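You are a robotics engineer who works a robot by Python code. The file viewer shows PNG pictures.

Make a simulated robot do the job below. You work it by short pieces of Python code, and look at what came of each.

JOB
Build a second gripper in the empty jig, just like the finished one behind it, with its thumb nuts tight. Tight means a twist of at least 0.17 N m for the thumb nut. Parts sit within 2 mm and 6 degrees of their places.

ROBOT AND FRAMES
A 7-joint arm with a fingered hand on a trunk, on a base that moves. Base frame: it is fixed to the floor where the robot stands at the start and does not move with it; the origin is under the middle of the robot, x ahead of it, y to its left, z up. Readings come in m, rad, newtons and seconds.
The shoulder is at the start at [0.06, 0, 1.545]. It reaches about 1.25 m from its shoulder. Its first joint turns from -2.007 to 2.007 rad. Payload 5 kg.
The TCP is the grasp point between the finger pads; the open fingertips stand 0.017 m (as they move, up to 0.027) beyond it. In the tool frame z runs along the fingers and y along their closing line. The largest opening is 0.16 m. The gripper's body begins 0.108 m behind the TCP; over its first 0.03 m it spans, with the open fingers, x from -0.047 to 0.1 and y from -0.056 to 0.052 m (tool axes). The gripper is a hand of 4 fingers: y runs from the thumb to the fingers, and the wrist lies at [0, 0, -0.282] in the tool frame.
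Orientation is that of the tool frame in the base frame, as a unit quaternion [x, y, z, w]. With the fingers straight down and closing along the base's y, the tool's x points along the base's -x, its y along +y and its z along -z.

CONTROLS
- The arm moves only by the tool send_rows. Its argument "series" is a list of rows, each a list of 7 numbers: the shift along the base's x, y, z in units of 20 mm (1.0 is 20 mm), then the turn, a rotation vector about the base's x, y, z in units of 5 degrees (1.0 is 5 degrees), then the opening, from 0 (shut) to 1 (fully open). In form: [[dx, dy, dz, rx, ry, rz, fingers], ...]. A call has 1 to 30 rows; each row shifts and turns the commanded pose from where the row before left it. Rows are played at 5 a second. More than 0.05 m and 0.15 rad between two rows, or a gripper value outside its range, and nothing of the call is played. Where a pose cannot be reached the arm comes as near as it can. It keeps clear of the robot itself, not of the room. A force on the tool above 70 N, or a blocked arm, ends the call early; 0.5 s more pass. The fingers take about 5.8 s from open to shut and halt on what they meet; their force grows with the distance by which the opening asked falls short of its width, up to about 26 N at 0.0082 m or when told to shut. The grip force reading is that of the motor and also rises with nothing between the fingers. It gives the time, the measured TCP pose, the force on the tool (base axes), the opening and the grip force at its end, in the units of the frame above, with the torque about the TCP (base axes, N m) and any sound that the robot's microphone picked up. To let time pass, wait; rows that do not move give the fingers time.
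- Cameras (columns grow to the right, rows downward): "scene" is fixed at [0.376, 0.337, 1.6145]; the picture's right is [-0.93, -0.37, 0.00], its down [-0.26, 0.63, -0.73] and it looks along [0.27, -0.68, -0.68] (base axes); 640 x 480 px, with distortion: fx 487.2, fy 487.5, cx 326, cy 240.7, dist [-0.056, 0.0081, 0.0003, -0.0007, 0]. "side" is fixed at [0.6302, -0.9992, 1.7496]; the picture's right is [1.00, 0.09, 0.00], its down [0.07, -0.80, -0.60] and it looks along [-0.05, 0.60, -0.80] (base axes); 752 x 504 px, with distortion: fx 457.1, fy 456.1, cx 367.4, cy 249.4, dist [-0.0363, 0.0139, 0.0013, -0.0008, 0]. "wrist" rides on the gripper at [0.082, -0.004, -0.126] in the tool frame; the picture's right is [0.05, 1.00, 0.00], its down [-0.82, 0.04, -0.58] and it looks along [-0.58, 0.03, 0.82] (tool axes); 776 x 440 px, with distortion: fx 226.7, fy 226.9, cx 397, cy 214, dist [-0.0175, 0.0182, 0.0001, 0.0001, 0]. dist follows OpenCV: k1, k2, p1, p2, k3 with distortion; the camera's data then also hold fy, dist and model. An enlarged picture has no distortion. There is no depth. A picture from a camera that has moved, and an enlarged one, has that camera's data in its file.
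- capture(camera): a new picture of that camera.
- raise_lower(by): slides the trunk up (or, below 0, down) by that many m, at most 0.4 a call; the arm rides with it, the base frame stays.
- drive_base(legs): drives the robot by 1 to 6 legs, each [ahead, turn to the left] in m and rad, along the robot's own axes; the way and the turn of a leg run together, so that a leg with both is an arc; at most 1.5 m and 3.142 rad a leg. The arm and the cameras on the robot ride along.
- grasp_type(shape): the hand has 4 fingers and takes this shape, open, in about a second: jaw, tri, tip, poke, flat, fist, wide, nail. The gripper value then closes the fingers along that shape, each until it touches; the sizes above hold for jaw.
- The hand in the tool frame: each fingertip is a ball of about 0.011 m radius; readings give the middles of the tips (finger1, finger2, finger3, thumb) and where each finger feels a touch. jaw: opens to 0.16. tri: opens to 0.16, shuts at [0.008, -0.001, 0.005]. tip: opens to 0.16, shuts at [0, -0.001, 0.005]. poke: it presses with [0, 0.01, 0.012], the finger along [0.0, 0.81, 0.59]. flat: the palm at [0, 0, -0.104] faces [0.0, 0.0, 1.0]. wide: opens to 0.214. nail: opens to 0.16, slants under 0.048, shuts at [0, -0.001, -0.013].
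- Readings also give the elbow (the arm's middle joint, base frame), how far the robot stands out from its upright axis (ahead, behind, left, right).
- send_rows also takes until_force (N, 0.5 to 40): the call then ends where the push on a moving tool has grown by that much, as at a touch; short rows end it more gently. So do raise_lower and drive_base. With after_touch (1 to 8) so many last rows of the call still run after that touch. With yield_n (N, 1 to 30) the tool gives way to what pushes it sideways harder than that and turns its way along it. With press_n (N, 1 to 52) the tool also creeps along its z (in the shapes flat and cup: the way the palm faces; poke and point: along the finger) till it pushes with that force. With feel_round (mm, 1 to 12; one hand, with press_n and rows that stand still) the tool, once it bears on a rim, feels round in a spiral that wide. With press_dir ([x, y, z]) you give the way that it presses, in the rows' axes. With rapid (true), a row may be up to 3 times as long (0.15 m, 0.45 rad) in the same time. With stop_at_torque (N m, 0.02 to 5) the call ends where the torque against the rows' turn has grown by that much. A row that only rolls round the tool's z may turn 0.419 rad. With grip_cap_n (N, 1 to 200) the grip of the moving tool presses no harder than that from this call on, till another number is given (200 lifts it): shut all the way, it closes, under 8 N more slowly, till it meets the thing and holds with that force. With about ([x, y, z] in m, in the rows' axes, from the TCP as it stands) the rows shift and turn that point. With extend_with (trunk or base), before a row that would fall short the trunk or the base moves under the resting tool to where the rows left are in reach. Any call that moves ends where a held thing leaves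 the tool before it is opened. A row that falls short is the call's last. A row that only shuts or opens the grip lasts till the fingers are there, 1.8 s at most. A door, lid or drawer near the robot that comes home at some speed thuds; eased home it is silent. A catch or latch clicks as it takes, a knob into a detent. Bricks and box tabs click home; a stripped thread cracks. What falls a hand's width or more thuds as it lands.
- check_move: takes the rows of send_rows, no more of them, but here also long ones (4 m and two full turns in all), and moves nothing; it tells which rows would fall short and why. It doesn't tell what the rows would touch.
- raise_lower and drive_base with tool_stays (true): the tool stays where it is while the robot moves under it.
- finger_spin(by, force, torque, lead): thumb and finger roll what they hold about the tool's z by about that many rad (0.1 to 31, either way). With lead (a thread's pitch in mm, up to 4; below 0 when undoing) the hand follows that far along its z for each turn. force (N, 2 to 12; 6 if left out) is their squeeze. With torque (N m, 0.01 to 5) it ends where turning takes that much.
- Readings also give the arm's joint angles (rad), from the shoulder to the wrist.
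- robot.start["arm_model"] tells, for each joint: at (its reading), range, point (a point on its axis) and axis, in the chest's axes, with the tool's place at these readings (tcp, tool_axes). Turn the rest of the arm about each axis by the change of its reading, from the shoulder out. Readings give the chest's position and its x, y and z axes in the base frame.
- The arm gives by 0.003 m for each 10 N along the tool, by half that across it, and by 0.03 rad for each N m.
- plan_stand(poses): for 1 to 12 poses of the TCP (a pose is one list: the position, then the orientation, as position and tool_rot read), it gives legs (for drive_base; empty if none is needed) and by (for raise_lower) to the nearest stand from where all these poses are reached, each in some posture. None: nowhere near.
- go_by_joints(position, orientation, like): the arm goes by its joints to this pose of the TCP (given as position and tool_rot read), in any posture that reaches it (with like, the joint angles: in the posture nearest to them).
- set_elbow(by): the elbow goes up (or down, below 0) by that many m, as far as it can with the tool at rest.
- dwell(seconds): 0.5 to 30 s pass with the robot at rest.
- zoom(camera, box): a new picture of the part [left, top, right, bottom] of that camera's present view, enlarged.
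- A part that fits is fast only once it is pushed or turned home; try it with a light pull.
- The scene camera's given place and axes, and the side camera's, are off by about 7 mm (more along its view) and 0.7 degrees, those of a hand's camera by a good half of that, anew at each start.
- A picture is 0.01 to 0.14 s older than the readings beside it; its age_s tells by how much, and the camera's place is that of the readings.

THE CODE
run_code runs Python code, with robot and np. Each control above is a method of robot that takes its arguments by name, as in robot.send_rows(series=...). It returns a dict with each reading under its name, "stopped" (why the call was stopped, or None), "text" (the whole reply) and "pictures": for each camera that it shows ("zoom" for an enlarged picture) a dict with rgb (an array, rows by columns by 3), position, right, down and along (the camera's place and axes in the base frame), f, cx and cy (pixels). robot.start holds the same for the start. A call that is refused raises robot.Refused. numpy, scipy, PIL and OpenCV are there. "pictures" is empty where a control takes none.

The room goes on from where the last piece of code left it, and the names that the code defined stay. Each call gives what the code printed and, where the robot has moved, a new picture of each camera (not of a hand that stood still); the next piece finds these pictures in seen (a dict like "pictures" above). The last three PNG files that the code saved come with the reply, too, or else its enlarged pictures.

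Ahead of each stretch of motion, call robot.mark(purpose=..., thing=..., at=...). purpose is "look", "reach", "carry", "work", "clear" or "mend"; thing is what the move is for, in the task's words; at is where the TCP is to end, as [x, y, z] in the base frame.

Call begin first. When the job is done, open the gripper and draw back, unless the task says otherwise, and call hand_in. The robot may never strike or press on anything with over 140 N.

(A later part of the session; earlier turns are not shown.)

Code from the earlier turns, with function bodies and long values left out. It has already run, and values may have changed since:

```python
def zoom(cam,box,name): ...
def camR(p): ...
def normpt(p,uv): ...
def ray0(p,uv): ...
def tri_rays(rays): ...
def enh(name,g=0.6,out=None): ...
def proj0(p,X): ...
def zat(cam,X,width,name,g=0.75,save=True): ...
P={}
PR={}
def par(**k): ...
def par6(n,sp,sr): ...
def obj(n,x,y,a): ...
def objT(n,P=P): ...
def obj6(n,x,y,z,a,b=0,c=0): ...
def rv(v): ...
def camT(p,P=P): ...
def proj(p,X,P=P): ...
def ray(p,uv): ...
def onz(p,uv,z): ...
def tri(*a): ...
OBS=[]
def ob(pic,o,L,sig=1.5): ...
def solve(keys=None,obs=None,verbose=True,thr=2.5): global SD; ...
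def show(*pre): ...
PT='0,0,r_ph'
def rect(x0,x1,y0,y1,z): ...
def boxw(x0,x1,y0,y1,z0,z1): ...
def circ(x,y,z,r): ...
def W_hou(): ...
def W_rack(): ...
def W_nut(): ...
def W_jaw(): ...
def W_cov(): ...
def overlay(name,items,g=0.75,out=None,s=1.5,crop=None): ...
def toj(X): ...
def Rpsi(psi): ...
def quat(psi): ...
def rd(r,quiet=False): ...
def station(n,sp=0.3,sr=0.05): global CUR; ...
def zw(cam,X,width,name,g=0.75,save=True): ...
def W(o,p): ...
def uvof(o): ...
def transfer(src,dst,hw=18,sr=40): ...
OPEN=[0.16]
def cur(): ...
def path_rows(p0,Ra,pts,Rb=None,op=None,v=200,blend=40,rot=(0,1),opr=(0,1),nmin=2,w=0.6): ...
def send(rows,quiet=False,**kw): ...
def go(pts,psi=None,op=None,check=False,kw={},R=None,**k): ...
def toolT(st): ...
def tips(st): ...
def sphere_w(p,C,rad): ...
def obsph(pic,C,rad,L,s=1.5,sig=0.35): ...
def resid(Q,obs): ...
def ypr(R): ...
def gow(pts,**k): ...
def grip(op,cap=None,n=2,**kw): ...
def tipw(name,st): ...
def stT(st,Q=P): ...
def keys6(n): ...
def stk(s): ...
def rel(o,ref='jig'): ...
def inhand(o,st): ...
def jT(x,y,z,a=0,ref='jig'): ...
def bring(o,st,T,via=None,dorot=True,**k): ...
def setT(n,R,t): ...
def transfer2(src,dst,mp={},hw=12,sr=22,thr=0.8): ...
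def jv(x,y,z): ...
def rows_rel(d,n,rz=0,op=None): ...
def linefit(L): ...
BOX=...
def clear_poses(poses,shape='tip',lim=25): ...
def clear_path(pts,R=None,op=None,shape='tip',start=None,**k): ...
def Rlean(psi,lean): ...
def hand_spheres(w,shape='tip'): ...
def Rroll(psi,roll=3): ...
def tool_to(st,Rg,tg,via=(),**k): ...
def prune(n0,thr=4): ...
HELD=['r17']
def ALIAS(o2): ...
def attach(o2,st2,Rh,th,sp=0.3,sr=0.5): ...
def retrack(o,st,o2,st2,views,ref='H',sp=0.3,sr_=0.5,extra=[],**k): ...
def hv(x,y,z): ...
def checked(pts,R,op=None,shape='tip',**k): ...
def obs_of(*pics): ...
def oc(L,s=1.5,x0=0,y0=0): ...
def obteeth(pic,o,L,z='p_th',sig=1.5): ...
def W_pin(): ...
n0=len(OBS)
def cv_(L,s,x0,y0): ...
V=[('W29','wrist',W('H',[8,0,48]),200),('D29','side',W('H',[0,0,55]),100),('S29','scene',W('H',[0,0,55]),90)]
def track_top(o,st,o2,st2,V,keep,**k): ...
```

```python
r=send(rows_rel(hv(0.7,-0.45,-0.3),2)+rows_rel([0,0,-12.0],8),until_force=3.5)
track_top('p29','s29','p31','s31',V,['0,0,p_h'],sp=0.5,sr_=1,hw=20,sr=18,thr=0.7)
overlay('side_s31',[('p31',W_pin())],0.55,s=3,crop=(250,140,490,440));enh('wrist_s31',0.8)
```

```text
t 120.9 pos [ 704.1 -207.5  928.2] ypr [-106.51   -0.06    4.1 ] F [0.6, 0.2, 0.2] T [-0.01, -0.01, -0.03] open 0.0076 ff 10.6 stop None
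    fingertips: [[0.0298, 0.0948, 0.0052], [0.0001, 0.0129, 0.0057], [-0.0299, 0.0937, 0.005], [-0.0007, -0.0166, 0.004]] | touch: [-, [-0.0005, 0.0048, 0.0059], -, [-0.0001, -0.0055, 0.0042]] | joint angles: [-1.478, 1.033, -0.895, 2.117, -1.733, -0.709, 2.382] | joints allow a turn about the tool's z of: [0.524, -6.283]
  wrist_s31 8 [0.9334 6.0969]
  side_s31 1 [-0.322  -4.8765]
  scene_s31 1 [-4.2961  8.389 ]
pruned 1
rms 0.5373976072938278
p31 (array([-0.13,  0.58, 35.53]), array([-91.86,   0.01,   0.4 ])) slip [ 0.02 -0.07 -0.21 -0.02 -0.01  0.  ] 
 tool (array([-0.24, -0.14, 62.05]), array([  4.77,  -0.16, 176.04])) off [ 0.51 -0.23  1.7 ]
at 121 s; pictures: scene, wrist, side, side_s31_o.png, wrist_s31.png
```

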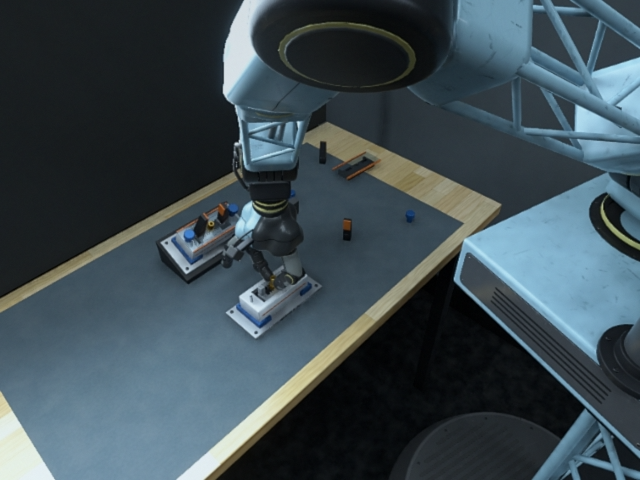

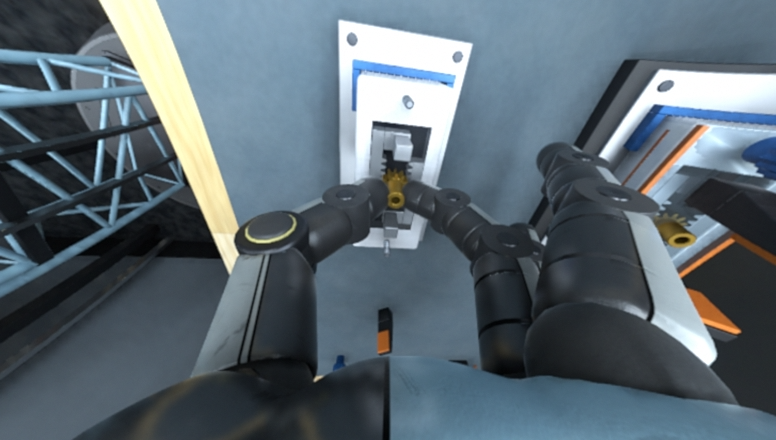

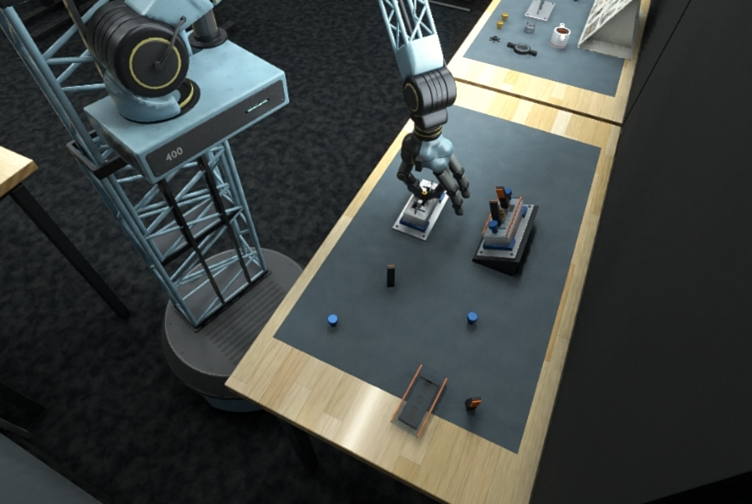

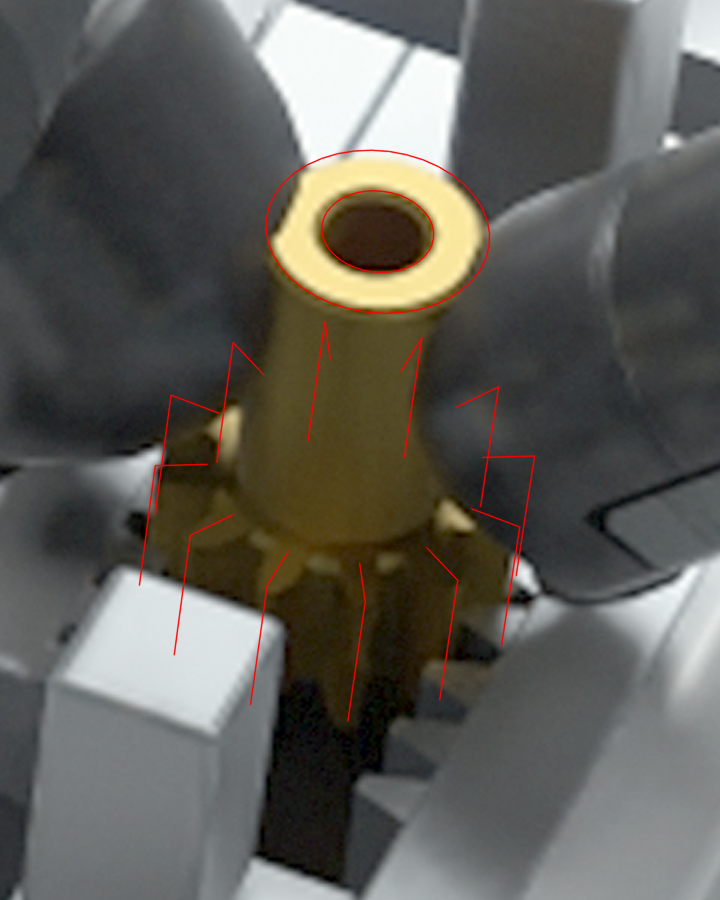

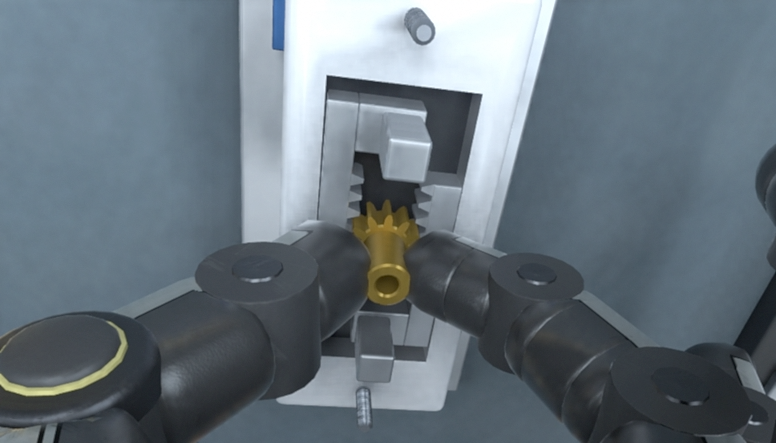

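```python
robot.mark(purpose='clear',thing='pinion',at=list((cur()[0]+[0,0,45])/1000))
grip(0.018,n=1)
station('s32',1.2,0.15)
setT('PN',*jT(0,0,29.9,-91.8,'H'))
zw('side',W('H',[0,0,48]),100,'D32',0.6,save=False);overlay('D32',[('PN',W_pin()[:2])],0.6)
zw('wrist',W('H',[0,0,45]),170,'W32',0.8);
```

```text
t 122.5 pos [ 704.2 -207.4  928.5] ypr [-106.51    0.1     4.08] F [0.8, -1.4, 0.5] T [-0.03, -0.01, -0.03] open 0.0178 ff 0.1 stop None
    mean force: [-0.03, 0.04, -0.29] | fingertips: [[0.0303, 0.1195, -0.0103], [-0.0003, 0.0189, 0.0057], [-0.0294, 0.1191, -0.0099], [-0.0004, -0.021, 0.0049]] | joint angles: [-1.478, 1.031, -0.895, 2.117, -1.733, -0.709, 2.382] | joints allow a turn about the tool's z of: [0.524, -6.283]
at 122 s; pictures: scene, wrist, side, D32_o.png, W32.png
```

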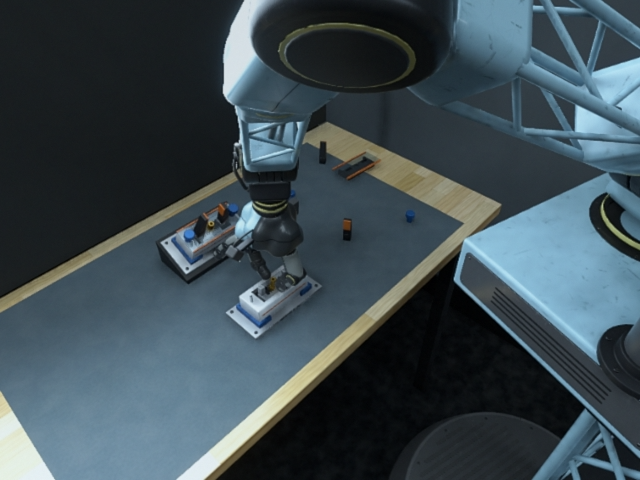

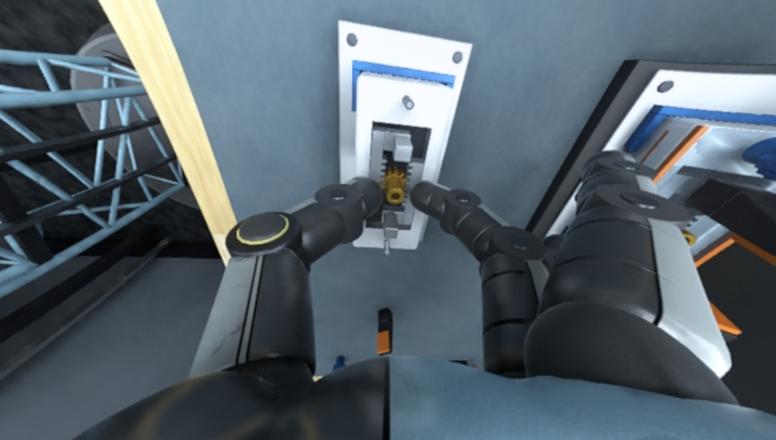

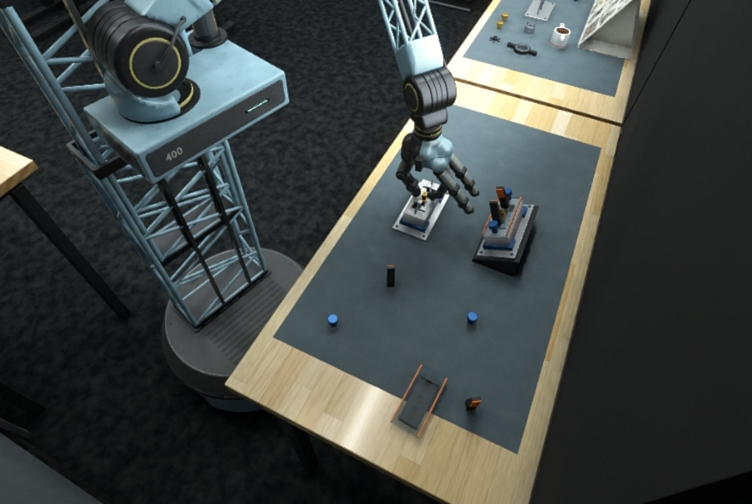

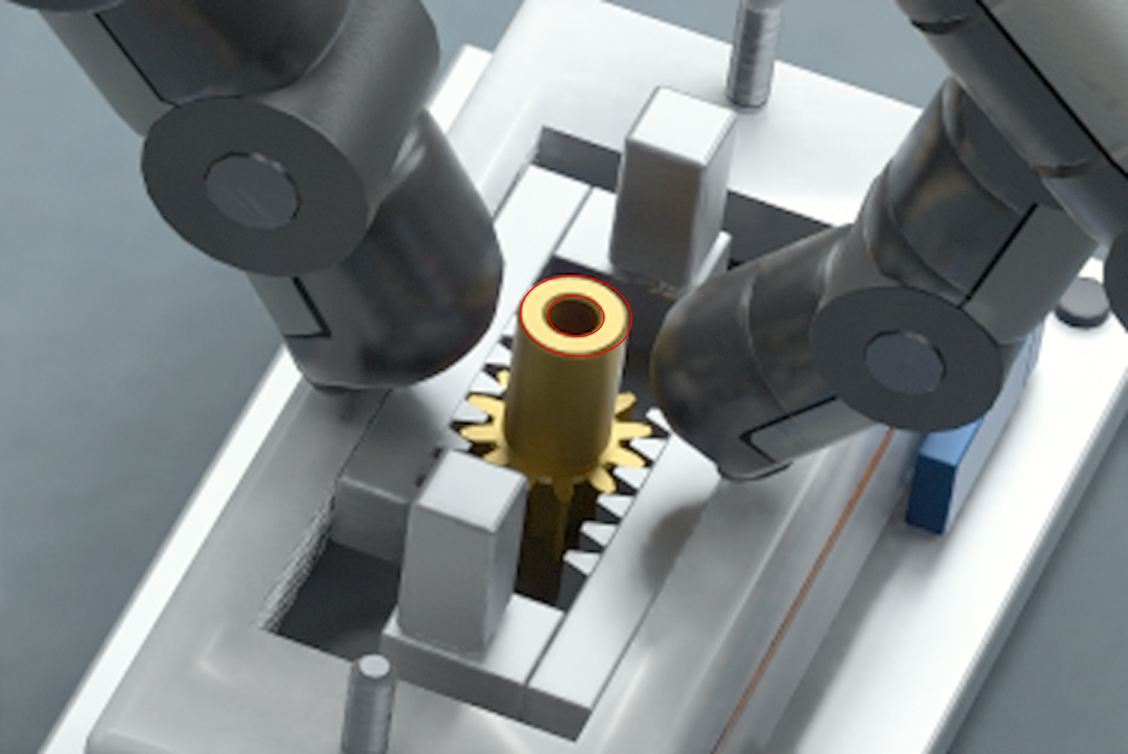

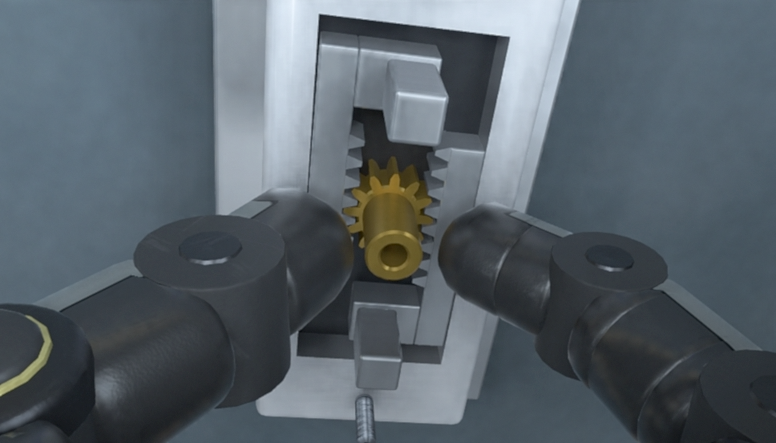

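```python
p,_=cur()
Rg=Rroll(P['cov_a'],1.5);a=W('cov',[0,0,0])
checked([p+[0,0,45],W('jig',[-90,10,135])],Rroll(-75,2),0.05,blend=25,v=170,rot=(0.4,1),opr=(0.3,1),w=0.7)
robot.mark(purpose='reach',thing='cover',at=list((a+[0,0,22])/1000))
r=rd(robot.grasp_type(shape='jaw'));OPEN[0]=0.16
clear_poses([(a+[0,0,22],Rg,72)],'jaw')
checked([W('jig',[-330,-100,135]),a+[0,0,105],a+[0,0,52]],Rg,0.074,shape='jaw',blend=50,v=170,rot=(0,0.85),opr=(0,0.7),w=0.73)
station('s33',1.2,0.15)
zw('wrist',W('cov',[-10,0,18]),300,'cW33',0.7)
zw('side',W('H',[0,0,45]),150,'D33',1.0)
zw('scene',W('H',[0,0,45]),120,'S33',0.9);
```

```text
{'finjaws': (19.7, 'spare'), 'housing': (2.1, 'thumb'), 'post1': (15.8, 'thumb'), 'post2': (16.6, 'finger')}
t 125.0 pos [ 663.5 -287.5  995.7] ypr [-75.21  -0.14   1.7 ] F [-0.6, 0.6, -0.1] T [-0.02, -0.02, 0.0] open 0.0485 ff 0.0 stop None
    fingertips: [[0.0311, 0.1227, -0.0115], [0.0, 0.0346, 0.0058], [-0.0303, 0.1251, -0.0156], [0.0002, -0.0376, 0.0035]] | joint angles: [-1.36, 0.862, -0.944, 2.217, -1.916, -0.719, 1.759] | joints allow a turn about the tool's z of: [1.222, -5.411]
    err [0.51 0.24 0.84]
t 125.9 pos [ 663.6 -287.5  996.1] ypr [-75.21  -0.14   1.7 ] F [0.1, -0.3, -0.1] T [0.02, 0.01, 0.0] open 0.1594 ff 0.0 stop None
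{'table': (3.7, 'thumb'), 'jA': (14.0, 'thumb'), 'cov': (6.9, 'thumb')}
{'jA': (24.7, 'thumb'), 'cov': (21.7, 'thumb')}
t 131.2 pos [ 705.9 -703.9  912.2] ypr [65.25  0.22  1.36] F [0.1, -0.5, 0.1] T [-0.03, 0.02, 0.0] open 0.0738 ff 0.0 stop None
    fingertips: [[0.0298, 0.0484, 0.006], [0.0, 0.0486, 0.0064], [-0.0299, 0.0481, 0.0061], [0.0001, -0.0489, 0.0046]] | joint angles: [-0.326, 1.033, -0.51, 1.611, -2.454, -0.709, -0.738] | joints allow a turn about the tool's z of: [4.014, -2.443]
    err [-0.13 -1.68  0.34]
at 131 s; pictures: scene, wrist, side, cW33.png, D33.png, S33.png
```

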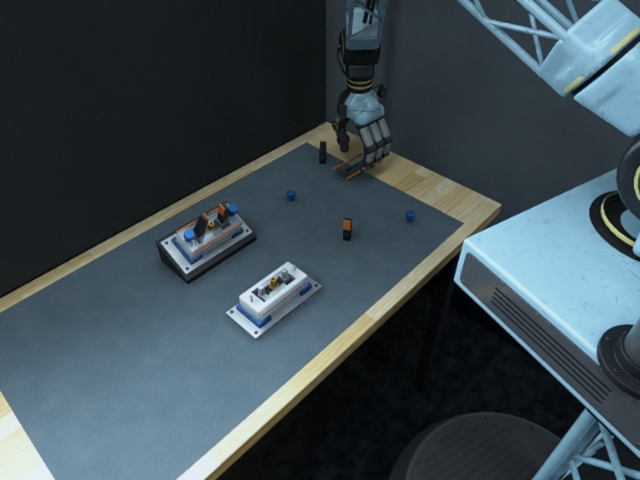

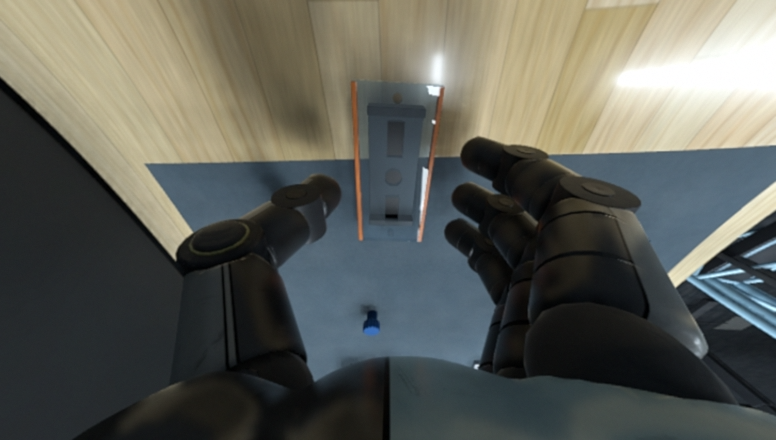

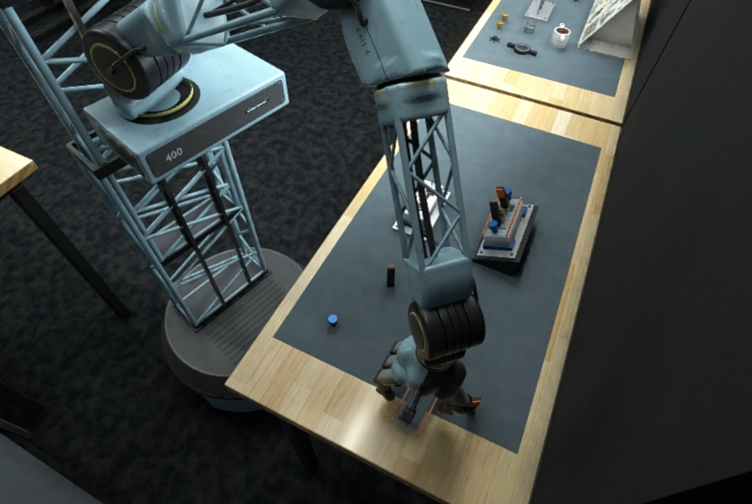

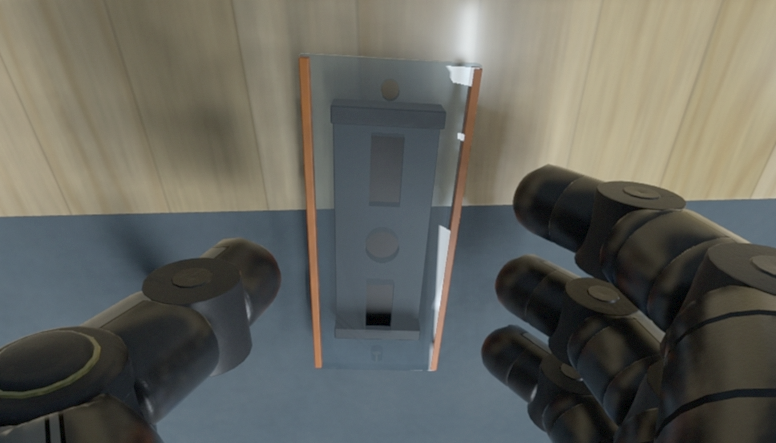

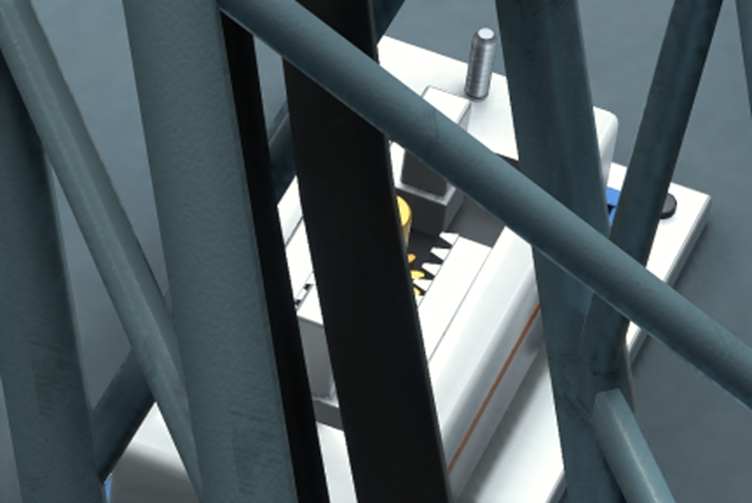

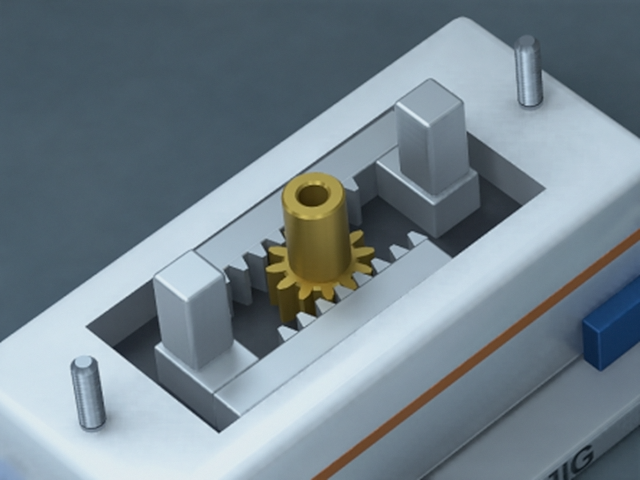

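```python
n0=len(OBS)
transfer2('S27','S33',sr=8,thr=0.85)
ks=[a+'_'+b for a in('R1','R2','H') for b in 'xya']
solve(ks,OBS[n0:],verbose=False);prune(n0,3);solve(ks,OBS[n0:]);print(rel('R1','H'),rel('R2','H'),rel('H'))
n0=len(OBS)
ob('cW33','cov',[('-c_l,-c_wo,c_z1',(299,58)),('-c_l,c_wo,c_z1',(483.5,68.5)),('c_l,-c_wo,c_z1',(315,368)),('c_l,c_wo,c_z1',(437,371)),('0,0,c_z1',(383,246.5)),('-56,0,c_z1',(390.5,91))],0.8)
solve(stk('s33'),OBS[n0:]);print(stT('s33')[1]-cur()[0],ypr(stT('s33')[0]))
gp=W('cov',[0,0,17.5])-Rg@np.array([0,0,5.])
tool_to('s33',Rg,gp,via=[(0,0,10)],op=0.068,v=25,kw=dict(until_force=4))
station('s34',1.2,0.15)
for i in range(6): P[f's34_{i}']=P[f's33_{i}']
zw('wrist',W('cov',[-10,0,18]),300,'cW34',0.7)
zw('scene',W('cov',[0,0,18]),170,'cS34',0.6,save=False);overlay('cS34',[('cov',W_cov()),tipw('cS34','s34')],0.6)
```

```text
S33 14 [ 0.1943 -0.0837]
rms 0.7745114412264587
(array([-30.21,   0.21,  29.79]), array([-0.34,  0.  ,  0.  ])) (array([30.11, -0.42, 29.79]), array([179.35,   0.  ,   0.  ])) (array([-0.13,  0.55,  7.98]), array([0.05, 0.  , 0.  ]))
rms 0.7237352370152935
[-1.6029  0.8678 -0.2814] [65.2362  0.2476  1.4407]
t 133.5 pos [ 708.6 -701.8  884. ] ypr [64.58 -0.18  1.79] F [0.5, -0.5, 0.3] T [0.03, -0.04, 0.03] open 0.0687 ff 0.0 stop None
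    fingertips: [[0.0301, 0.0449, 0.0059], [0.0001, 0.0437, 0.0057], [-0.03, 0.0446, 0.0058], [-0.0002, -0.0469, 0.0051]] | joint angles: [-0.316, 1.082, -0.494, 1.585, -2.433, -0.696, -0.737] | joints allow a turn about the tool's z of: [4.014, -2.443]
    err [0.84 1.35 1.36]
at 134 s; pictures: scene, wrist, side, cW34.png, cS34_o.png
```

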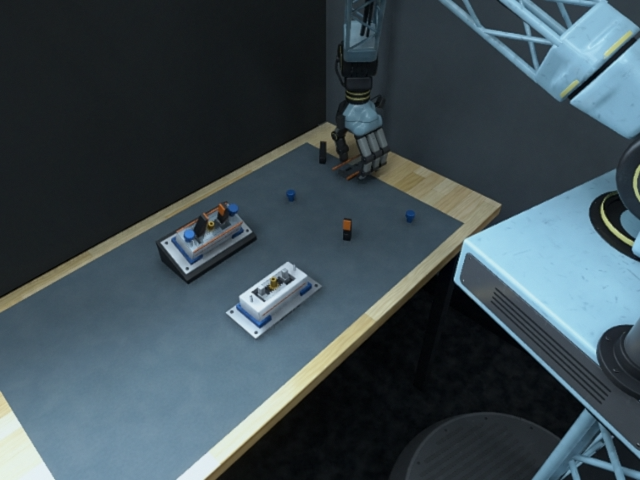

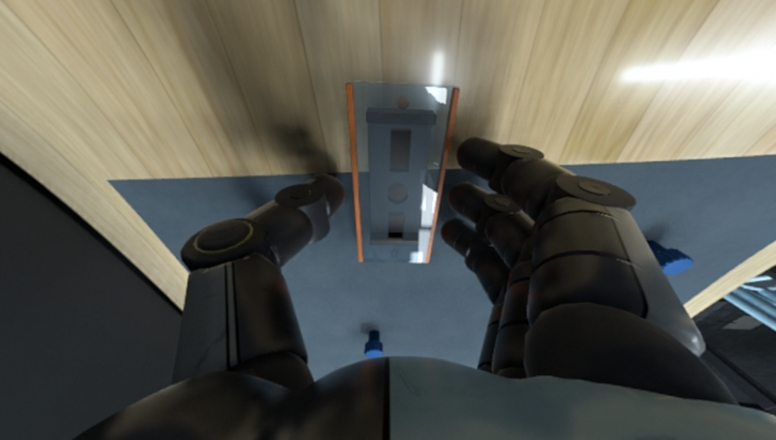

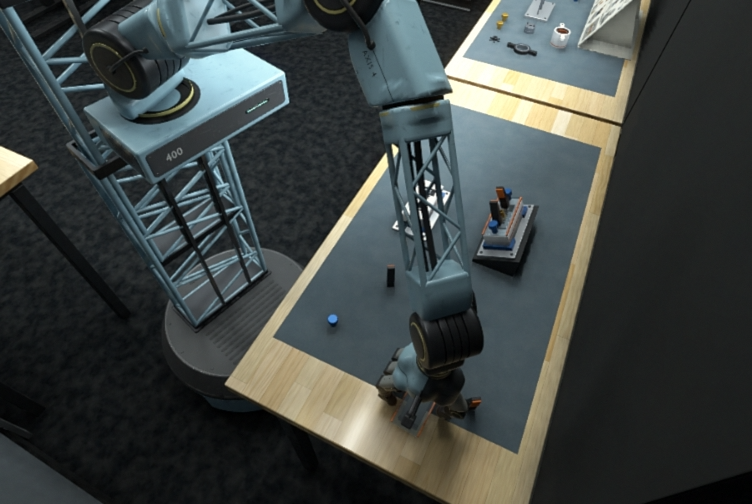

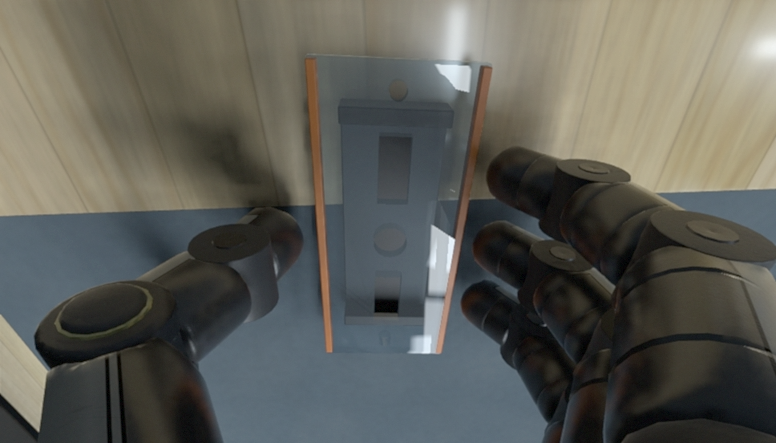

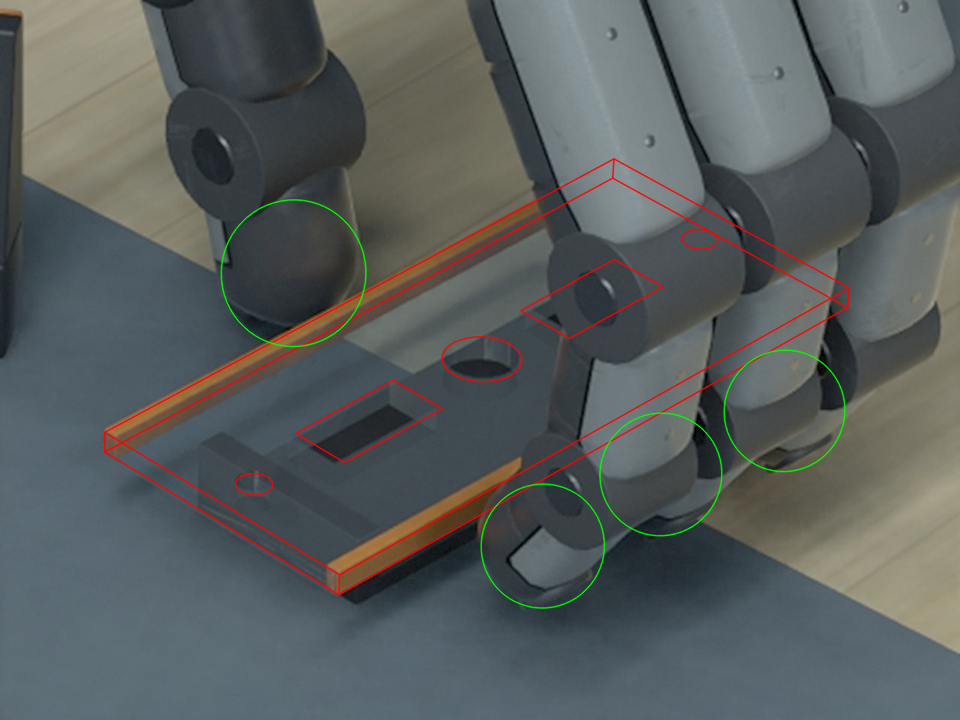

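```python
n0=len(OBS)
ob('cW34','cov',[('-c_l,-c_wo,c_z1',(304,58.5)),('-c_l,c_wo,c_z1',(492.5,67)),('c_l,-c_wo,c_z1',(327,352)),('c_l,c_wo,c_z1',(441.5,353.5)),('0,0,c_z1',(390.5,241.5)),('-56,0,c_z1',(399,91))],0.8)
solve(stk('s34'),OBS[n0:]);R,t=stT('s34');c,e=rel((R,t+R@[0,0,5]),'cov');print(c,e)
d=np.array([0,-c[1],17.3-c[2]]);print(d)
if np.abs(d).max()>0.8: send(rows_rel(objT('cov')[0]@d,1,op=0.064),quiet=True)
grip(0.04,cap=10)
robot.mark(purpose='carry',thing='cover',at=list(W('H',[0,0,48])/1000))
p,_=cur();go([p+[0,0,30]],v=50)
station('s35',1.2,0.15)
Rh,th=inhand('cov','s34');Rt,tt=stT('s35');setT('c35',Rt@Rh,tt+Rt@th)
zw('wrist',W('c35',[-10,0,18]),300,'cW35',0.7,save=False);overlay('cW35',[('c35',W_cov())],0.7)
zw('scene',W('c35',[0,0,10]),170,'cS35',0.6,save=False);overlay('cS35',[('c35',W_cov())],0.6)
```

```text
rms 0.6787024670759758
[ 0.61 -0.82 18.26] [179.71  -0.03 178.17]
[ 0.    0.82 -0.96]
t 135.5 pos [ 706.1 -702.9  882.2] ypr [64.58 -0.18  1.79] F [0.1, -1.3, -0.9] T [-0.01, 0.0, -0.01] open 0.0539 ff 9.8 stop None
    mean force: [-0.04, -0.05, -0.29] | fingertips: [[0.0305, 0.039, 0.0069], [0.0, 0.0378, 0.0053], [-0.0302, 0.0387, 0.0057], [-0.0002, -0.0386, 0.0038]] | touch: [[0.0302, 0.0283, 0.0068], [0.0005, 0.0295, 0.0064], [-0.0299, 0.0303, 0.0063], [0.0002, -0.0285, 0.0041]] | joint angles: [-0.314, 1.082, -0.494, 1.585, -2.433, -0.695, -0.738] | joints allow a turn about the tool's z of: [4.014, -2.443]
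t 137.0 pos [ 707.3 -704.3  911.8] ypr [64.58 -0.18  1.79] F [0.2, 0.4, -1.3] T [0.0, 0.02, 0.02] open 0.0539 ff 10.0 stop None
    fingertips: [[0.0305, 0.039, 0.0069], [0.0, 0.0378, 0.0053], [-0.0302, 0.0387, 0.0057], [-0.0002, -0.0386, 0.0038]] | touch: [[0.0297, 0.029, 0.0062], [-0.0007, 0.031, 0.007], [-0.0301, 0.0294, 0.006], [-0.0006, -0.0282, 0.0036]] | joint angles: [-0.33, 1.042, -0.518, 1.599, -2.447, -0.726, -0.731] | joints allow a turn about the tool's z of: [4.014, -2.443]
    err [ 1.2 -1.4 -0.4]
at 137 s; pictures: scene, wrist, side, cW35_o.png, cS35_o.png
```

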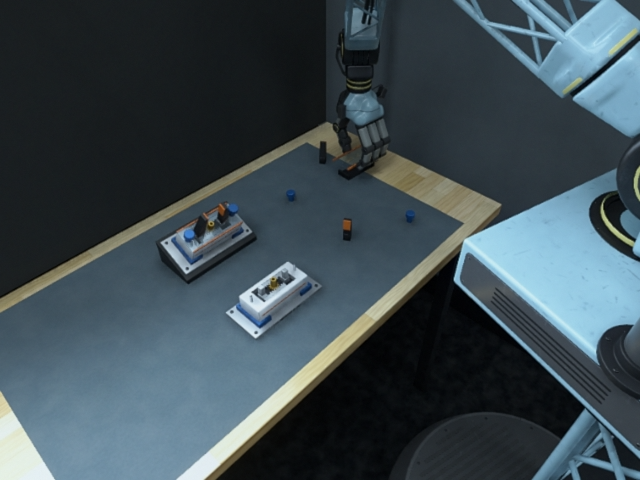

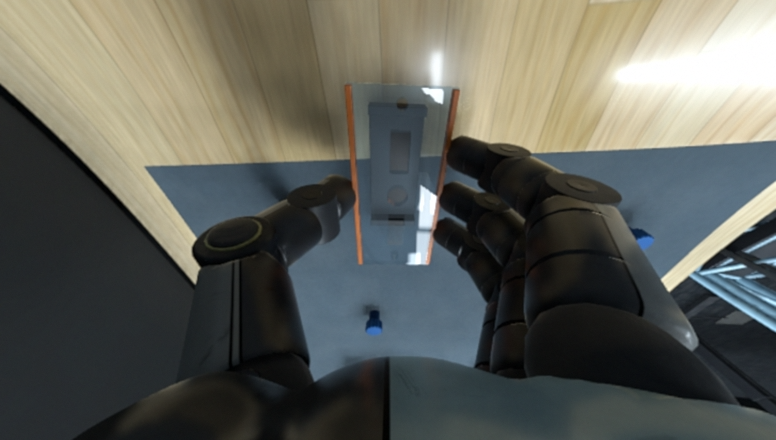

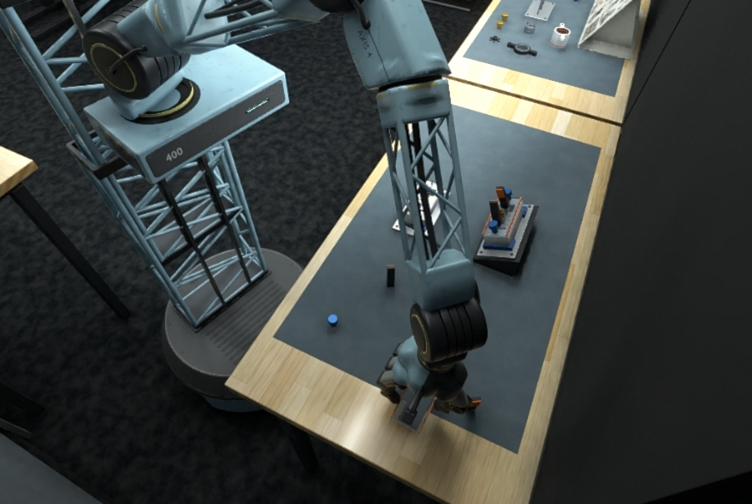

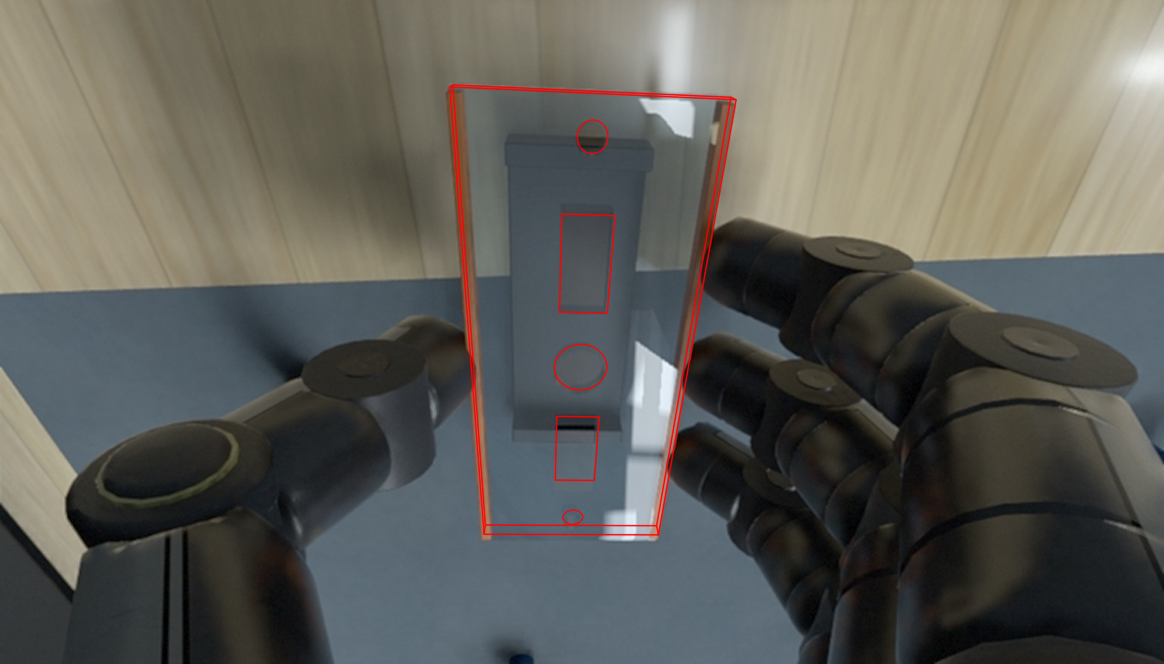

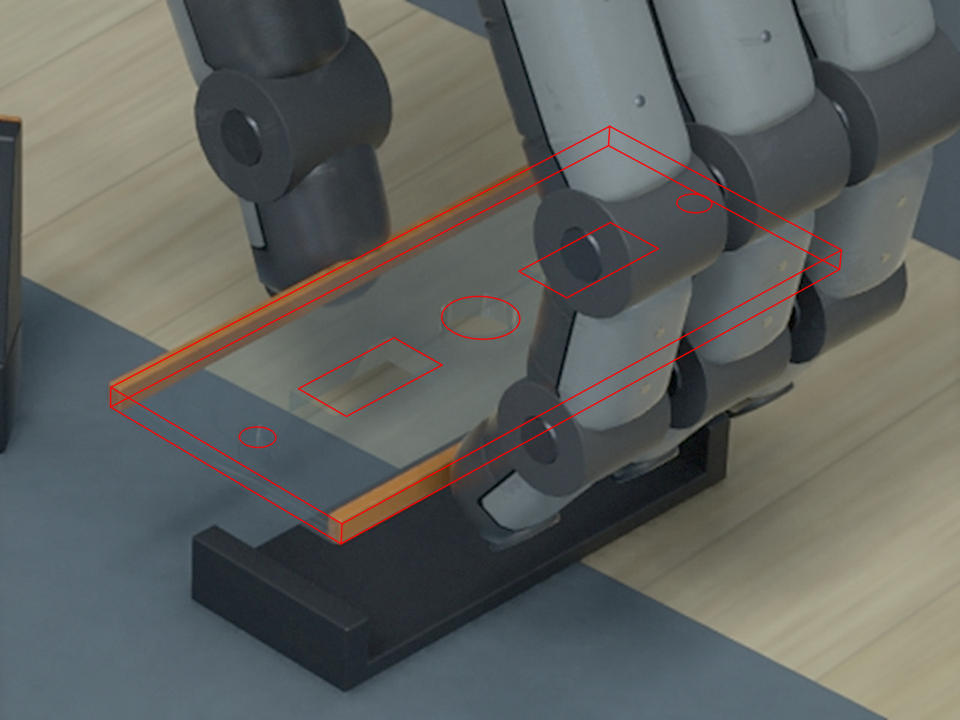

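```python
BOX['cov']=('cov',(-47,47,-20,20,0,14))
p,_=cur();tg=W('H',[0,0,73])
Rg=Rroll(P['H_a'],1.7)
checked([p+[0,0,65],tg+[0,0,36],tg],Rg,shape='jaw',blend=45,v=160)
station('s36',1.2,0.15)
Rt,tt=stT('s36');setT('c36',Rt@Rh,tt+Rt@th);print(rel('c36','H'))
zw('wrist',W('H',[-8,0,58]),290,'W36',0.9)
zw('side',W('H',[0,0,55]),200,'D36',0.9)
zw('scene',W('H',[0,0,55]),160,'S36',0.8);
```

```text
{'housing': (15.1, 'thumb'), 'cov': (23.1, 'finger'), 'post1': (16.2, 'finger'), 'post2': (16.8, 'finger')}
t 141.8 pos [ 703.3 -206.4  940.7] ypr [68.4  -0.08  1.75] F [0.5, -0.5, -0.1] T [0.0, 0.04, 0.01] open 0.0538 ff 10.4 stop None
    fingertips: [[0.0305, 0.039, 0.0069], [0.0, 0.0378, 0.0053], [-0.0302, 0.0387, 0.0057], [-0.0002, -0.0386, 0.0038]] | touch: [[0.0295, 0.0299, 0.0063], [0.0002, 0.0292, 0.0058], [-0.0298, 0.0301, 0.0059], [0.0004, -0.028, 0.0034]] | joint angles: [-1.119, 0.808, -0.466, 2.058, -2.342, -0.496, -0.234] | joints allow a turn about the tool's z of: [3.491, -3.142]
    err [-1.25  1.09 -0.15]
(array([ 1.56,  3.06, 50.28]), array([-0.04,  0.05, -0.04]))
at 142 s; pictures: scene, wrist, side, W36.png, D36.png, S36.png
```

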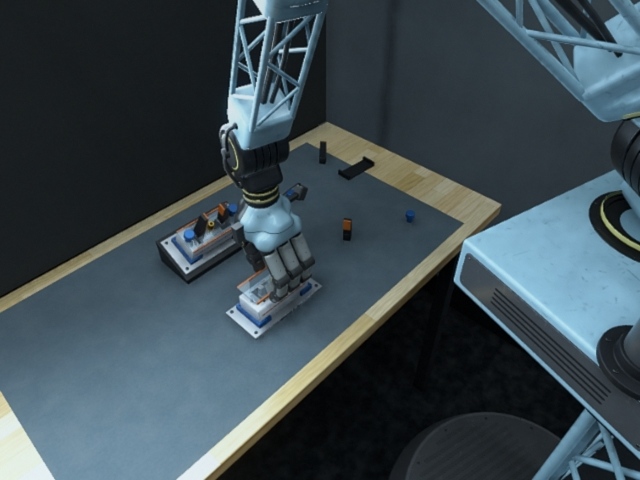

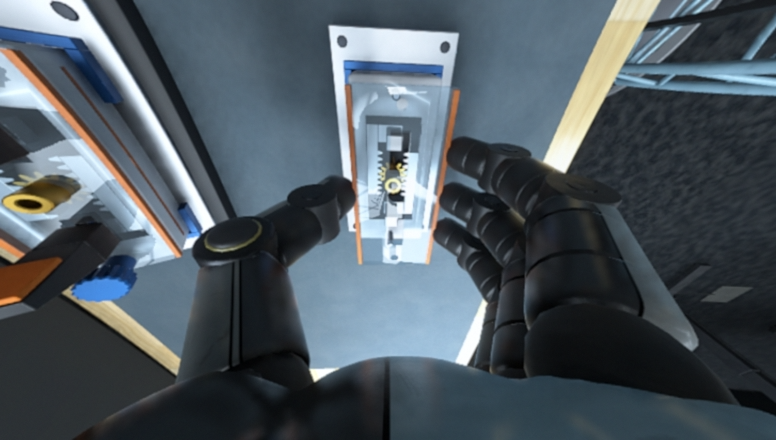

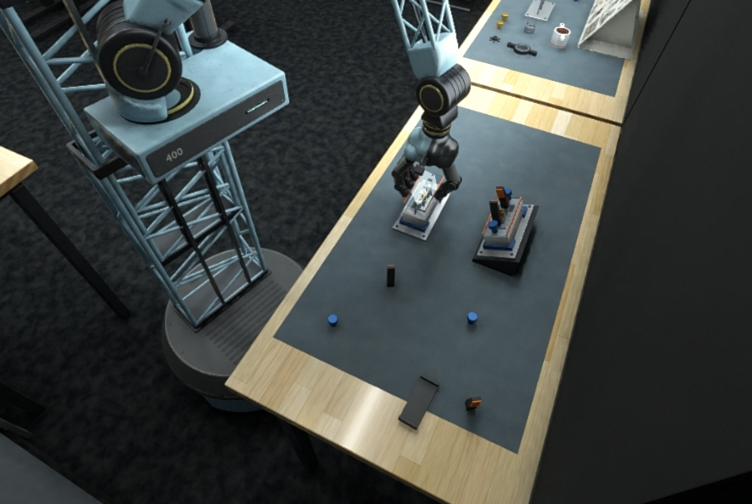

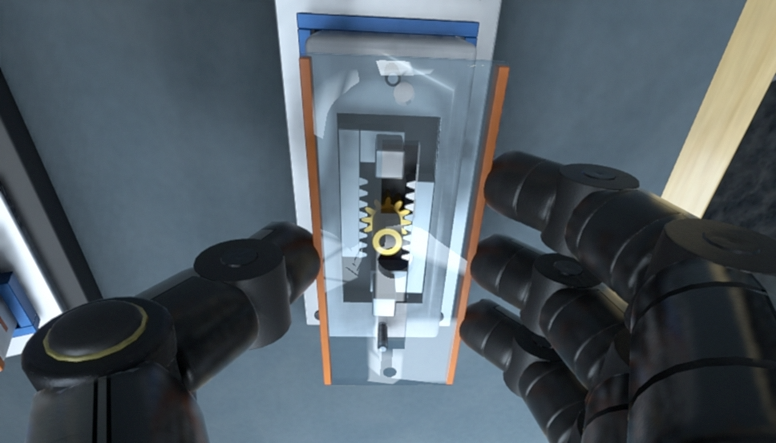

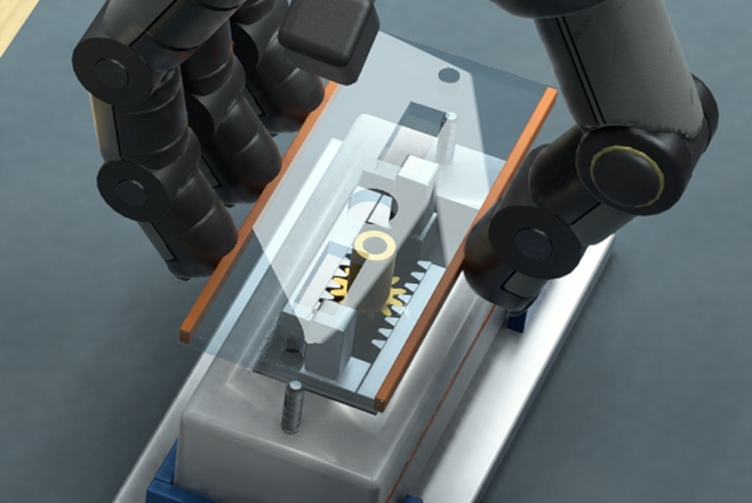

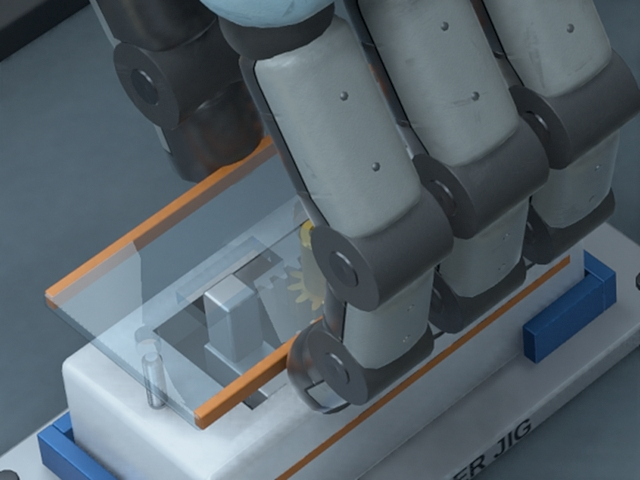

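```python
n0=len(OBS)
ob('W36','jig',[('-g_ix-g_t,-g_iy-g_t,g_z1',(297,13)),('-g_ix-g_t,g_iy+g_t,g_z1',(479.5,22))],0.8)
ob('W36','H',[('-h_px,-h_py,h_z',(337,113)),('-h_px,h_py,h_z',(441,117)),('h_px,h_py,h_z',(421.5,303.5)),('h_px,-h_py,h_z',(343,302.5)),('0,0,h_fz+p_h',(387,242))],0.8)
ob('W36','c36',[('-c_l,-c_wo,c_z1',(299.5,58)),('-c_l,c_wo,c_z1',(509.5,67.5)),('c_l,-c_wo,c_z1',(324.5,384)),('c_l,c_wo,c_z1',(452,384.5)),('-56,0,c_z1-.3',(403.5,93.5)),('56,0,c_z1-.3',(389.5,372))],0.8)
ob('D36','c36',[('c_l,-c_wo,c_z1',(557.5,89)),('-c_l,-c_wo,c_z1',(384,402)),('-c_l,c_wo,c_z1',(179.5,329)),('56,0,c_z1-.3',(449,75))],1.0)
ob('S36','c36',[('c_l,-c_wo,c_z1',(44,292)),('c_l,c_wo,c_z1',(202,420)),('c_l,c_wo,c_z0',(203,431))],1.0)
solve(keys6('c36')+stk('s36'),OBS[n0:]);print(rel('c36','H'));show('c36')
t_,e_=rel('c36','H');assert np.abs(e_).max()<3
HELD[:]=['c36']
bring('c36','s36',jT(0,0,60.8-14.2,0,'H'),v=12,nmin=3)
V=[('W36','wrist',W('H',[-10,0,56]),290),('D36','side',W('H',[0,0,55]),200),('S36','scene',W('H',[0,0,55]),160)]
retrack('c36','s36','c37','s37',V,sp=0.15,sr_=0.2,hw=10,sr=10,thr=0.75)
overlay('side_s37',[('c37',W_cov()),('H',W_hou())],0.9);overlay('wrist_s37',[('c37',W_cov()),('H',W_hou())],0.9,s=2.5,crop=(250,0,550,443))
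```

```text
rms 0.6170498771074447
(array([ 2.44,  2.98, 50.71]), array([ 0.07, -0.01, -0.42]))
c36_x=702.65(0.13)  c36_y=-204.13(0.16)  c36_z=918.56(0.17)  c36_a=68.75(0.08)  c36_b=-0.01(0.15)  c36_c=-0.42(0.30)
shift [ 2.04 -3.41 -4.12] turn [ 0.15  0.39 -0.07]
t 143.1 pos [ 706.2 -207.8  937.3] ypr [68.56 -0.05  1.91] F [0.5, 0.4, -0.6] T [0.0, 0.0, 0.03] open 0.0538 ff 9.4 stop None
    fingertips: [[0.0305, 0.039, 0.0069], [0.0, 0.0378, 0.0053], [-0.0302, 0.0387, 0.0057], [-0.0002, -0.0386, 0.0038]] | touch: [[0.0294, 0.0291, 0.0062], [-0.0009, 0.0296, 0.0055], [-0.0297, 0.03, 0.0064], [0.0002, -0.0275, 0.0046]] | joint angles: [-1.101, 0.813, -0.452, 2.051, -2.353, -0.49, -0.232] | joints allow a turn about the tool's z of: [3.491, -3.142]
    err [0.86 2.01 0.72]
  wrist_s37 11 [-2.3276  0.1786]
  side_s37 4 [-3.8742 -2.5692]
  scene_s37 3 [ 4.1751 -1.0246]
pruned 1
rms 0.9145420155111321
  out wrist_s37 c37 -c_l,c_wo,c_z1 [-0.2122 -2.3997]
c37 (array([ 0.08, -1.12, 47.05]), array([ 0.12, -0.09, -0.29])) slip [-0.09 -0.03  0.01 -0.    0.07  0.02] 
 tool (array([-0.1 , -1.69, 68.46]), array([179.89,   0.08, 178.11])) off [-0.12 -0.4  -0.99]
at 143 s; pictures: scene, wrist, side, side_s37_o.png, wrist_s37_o.png
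```

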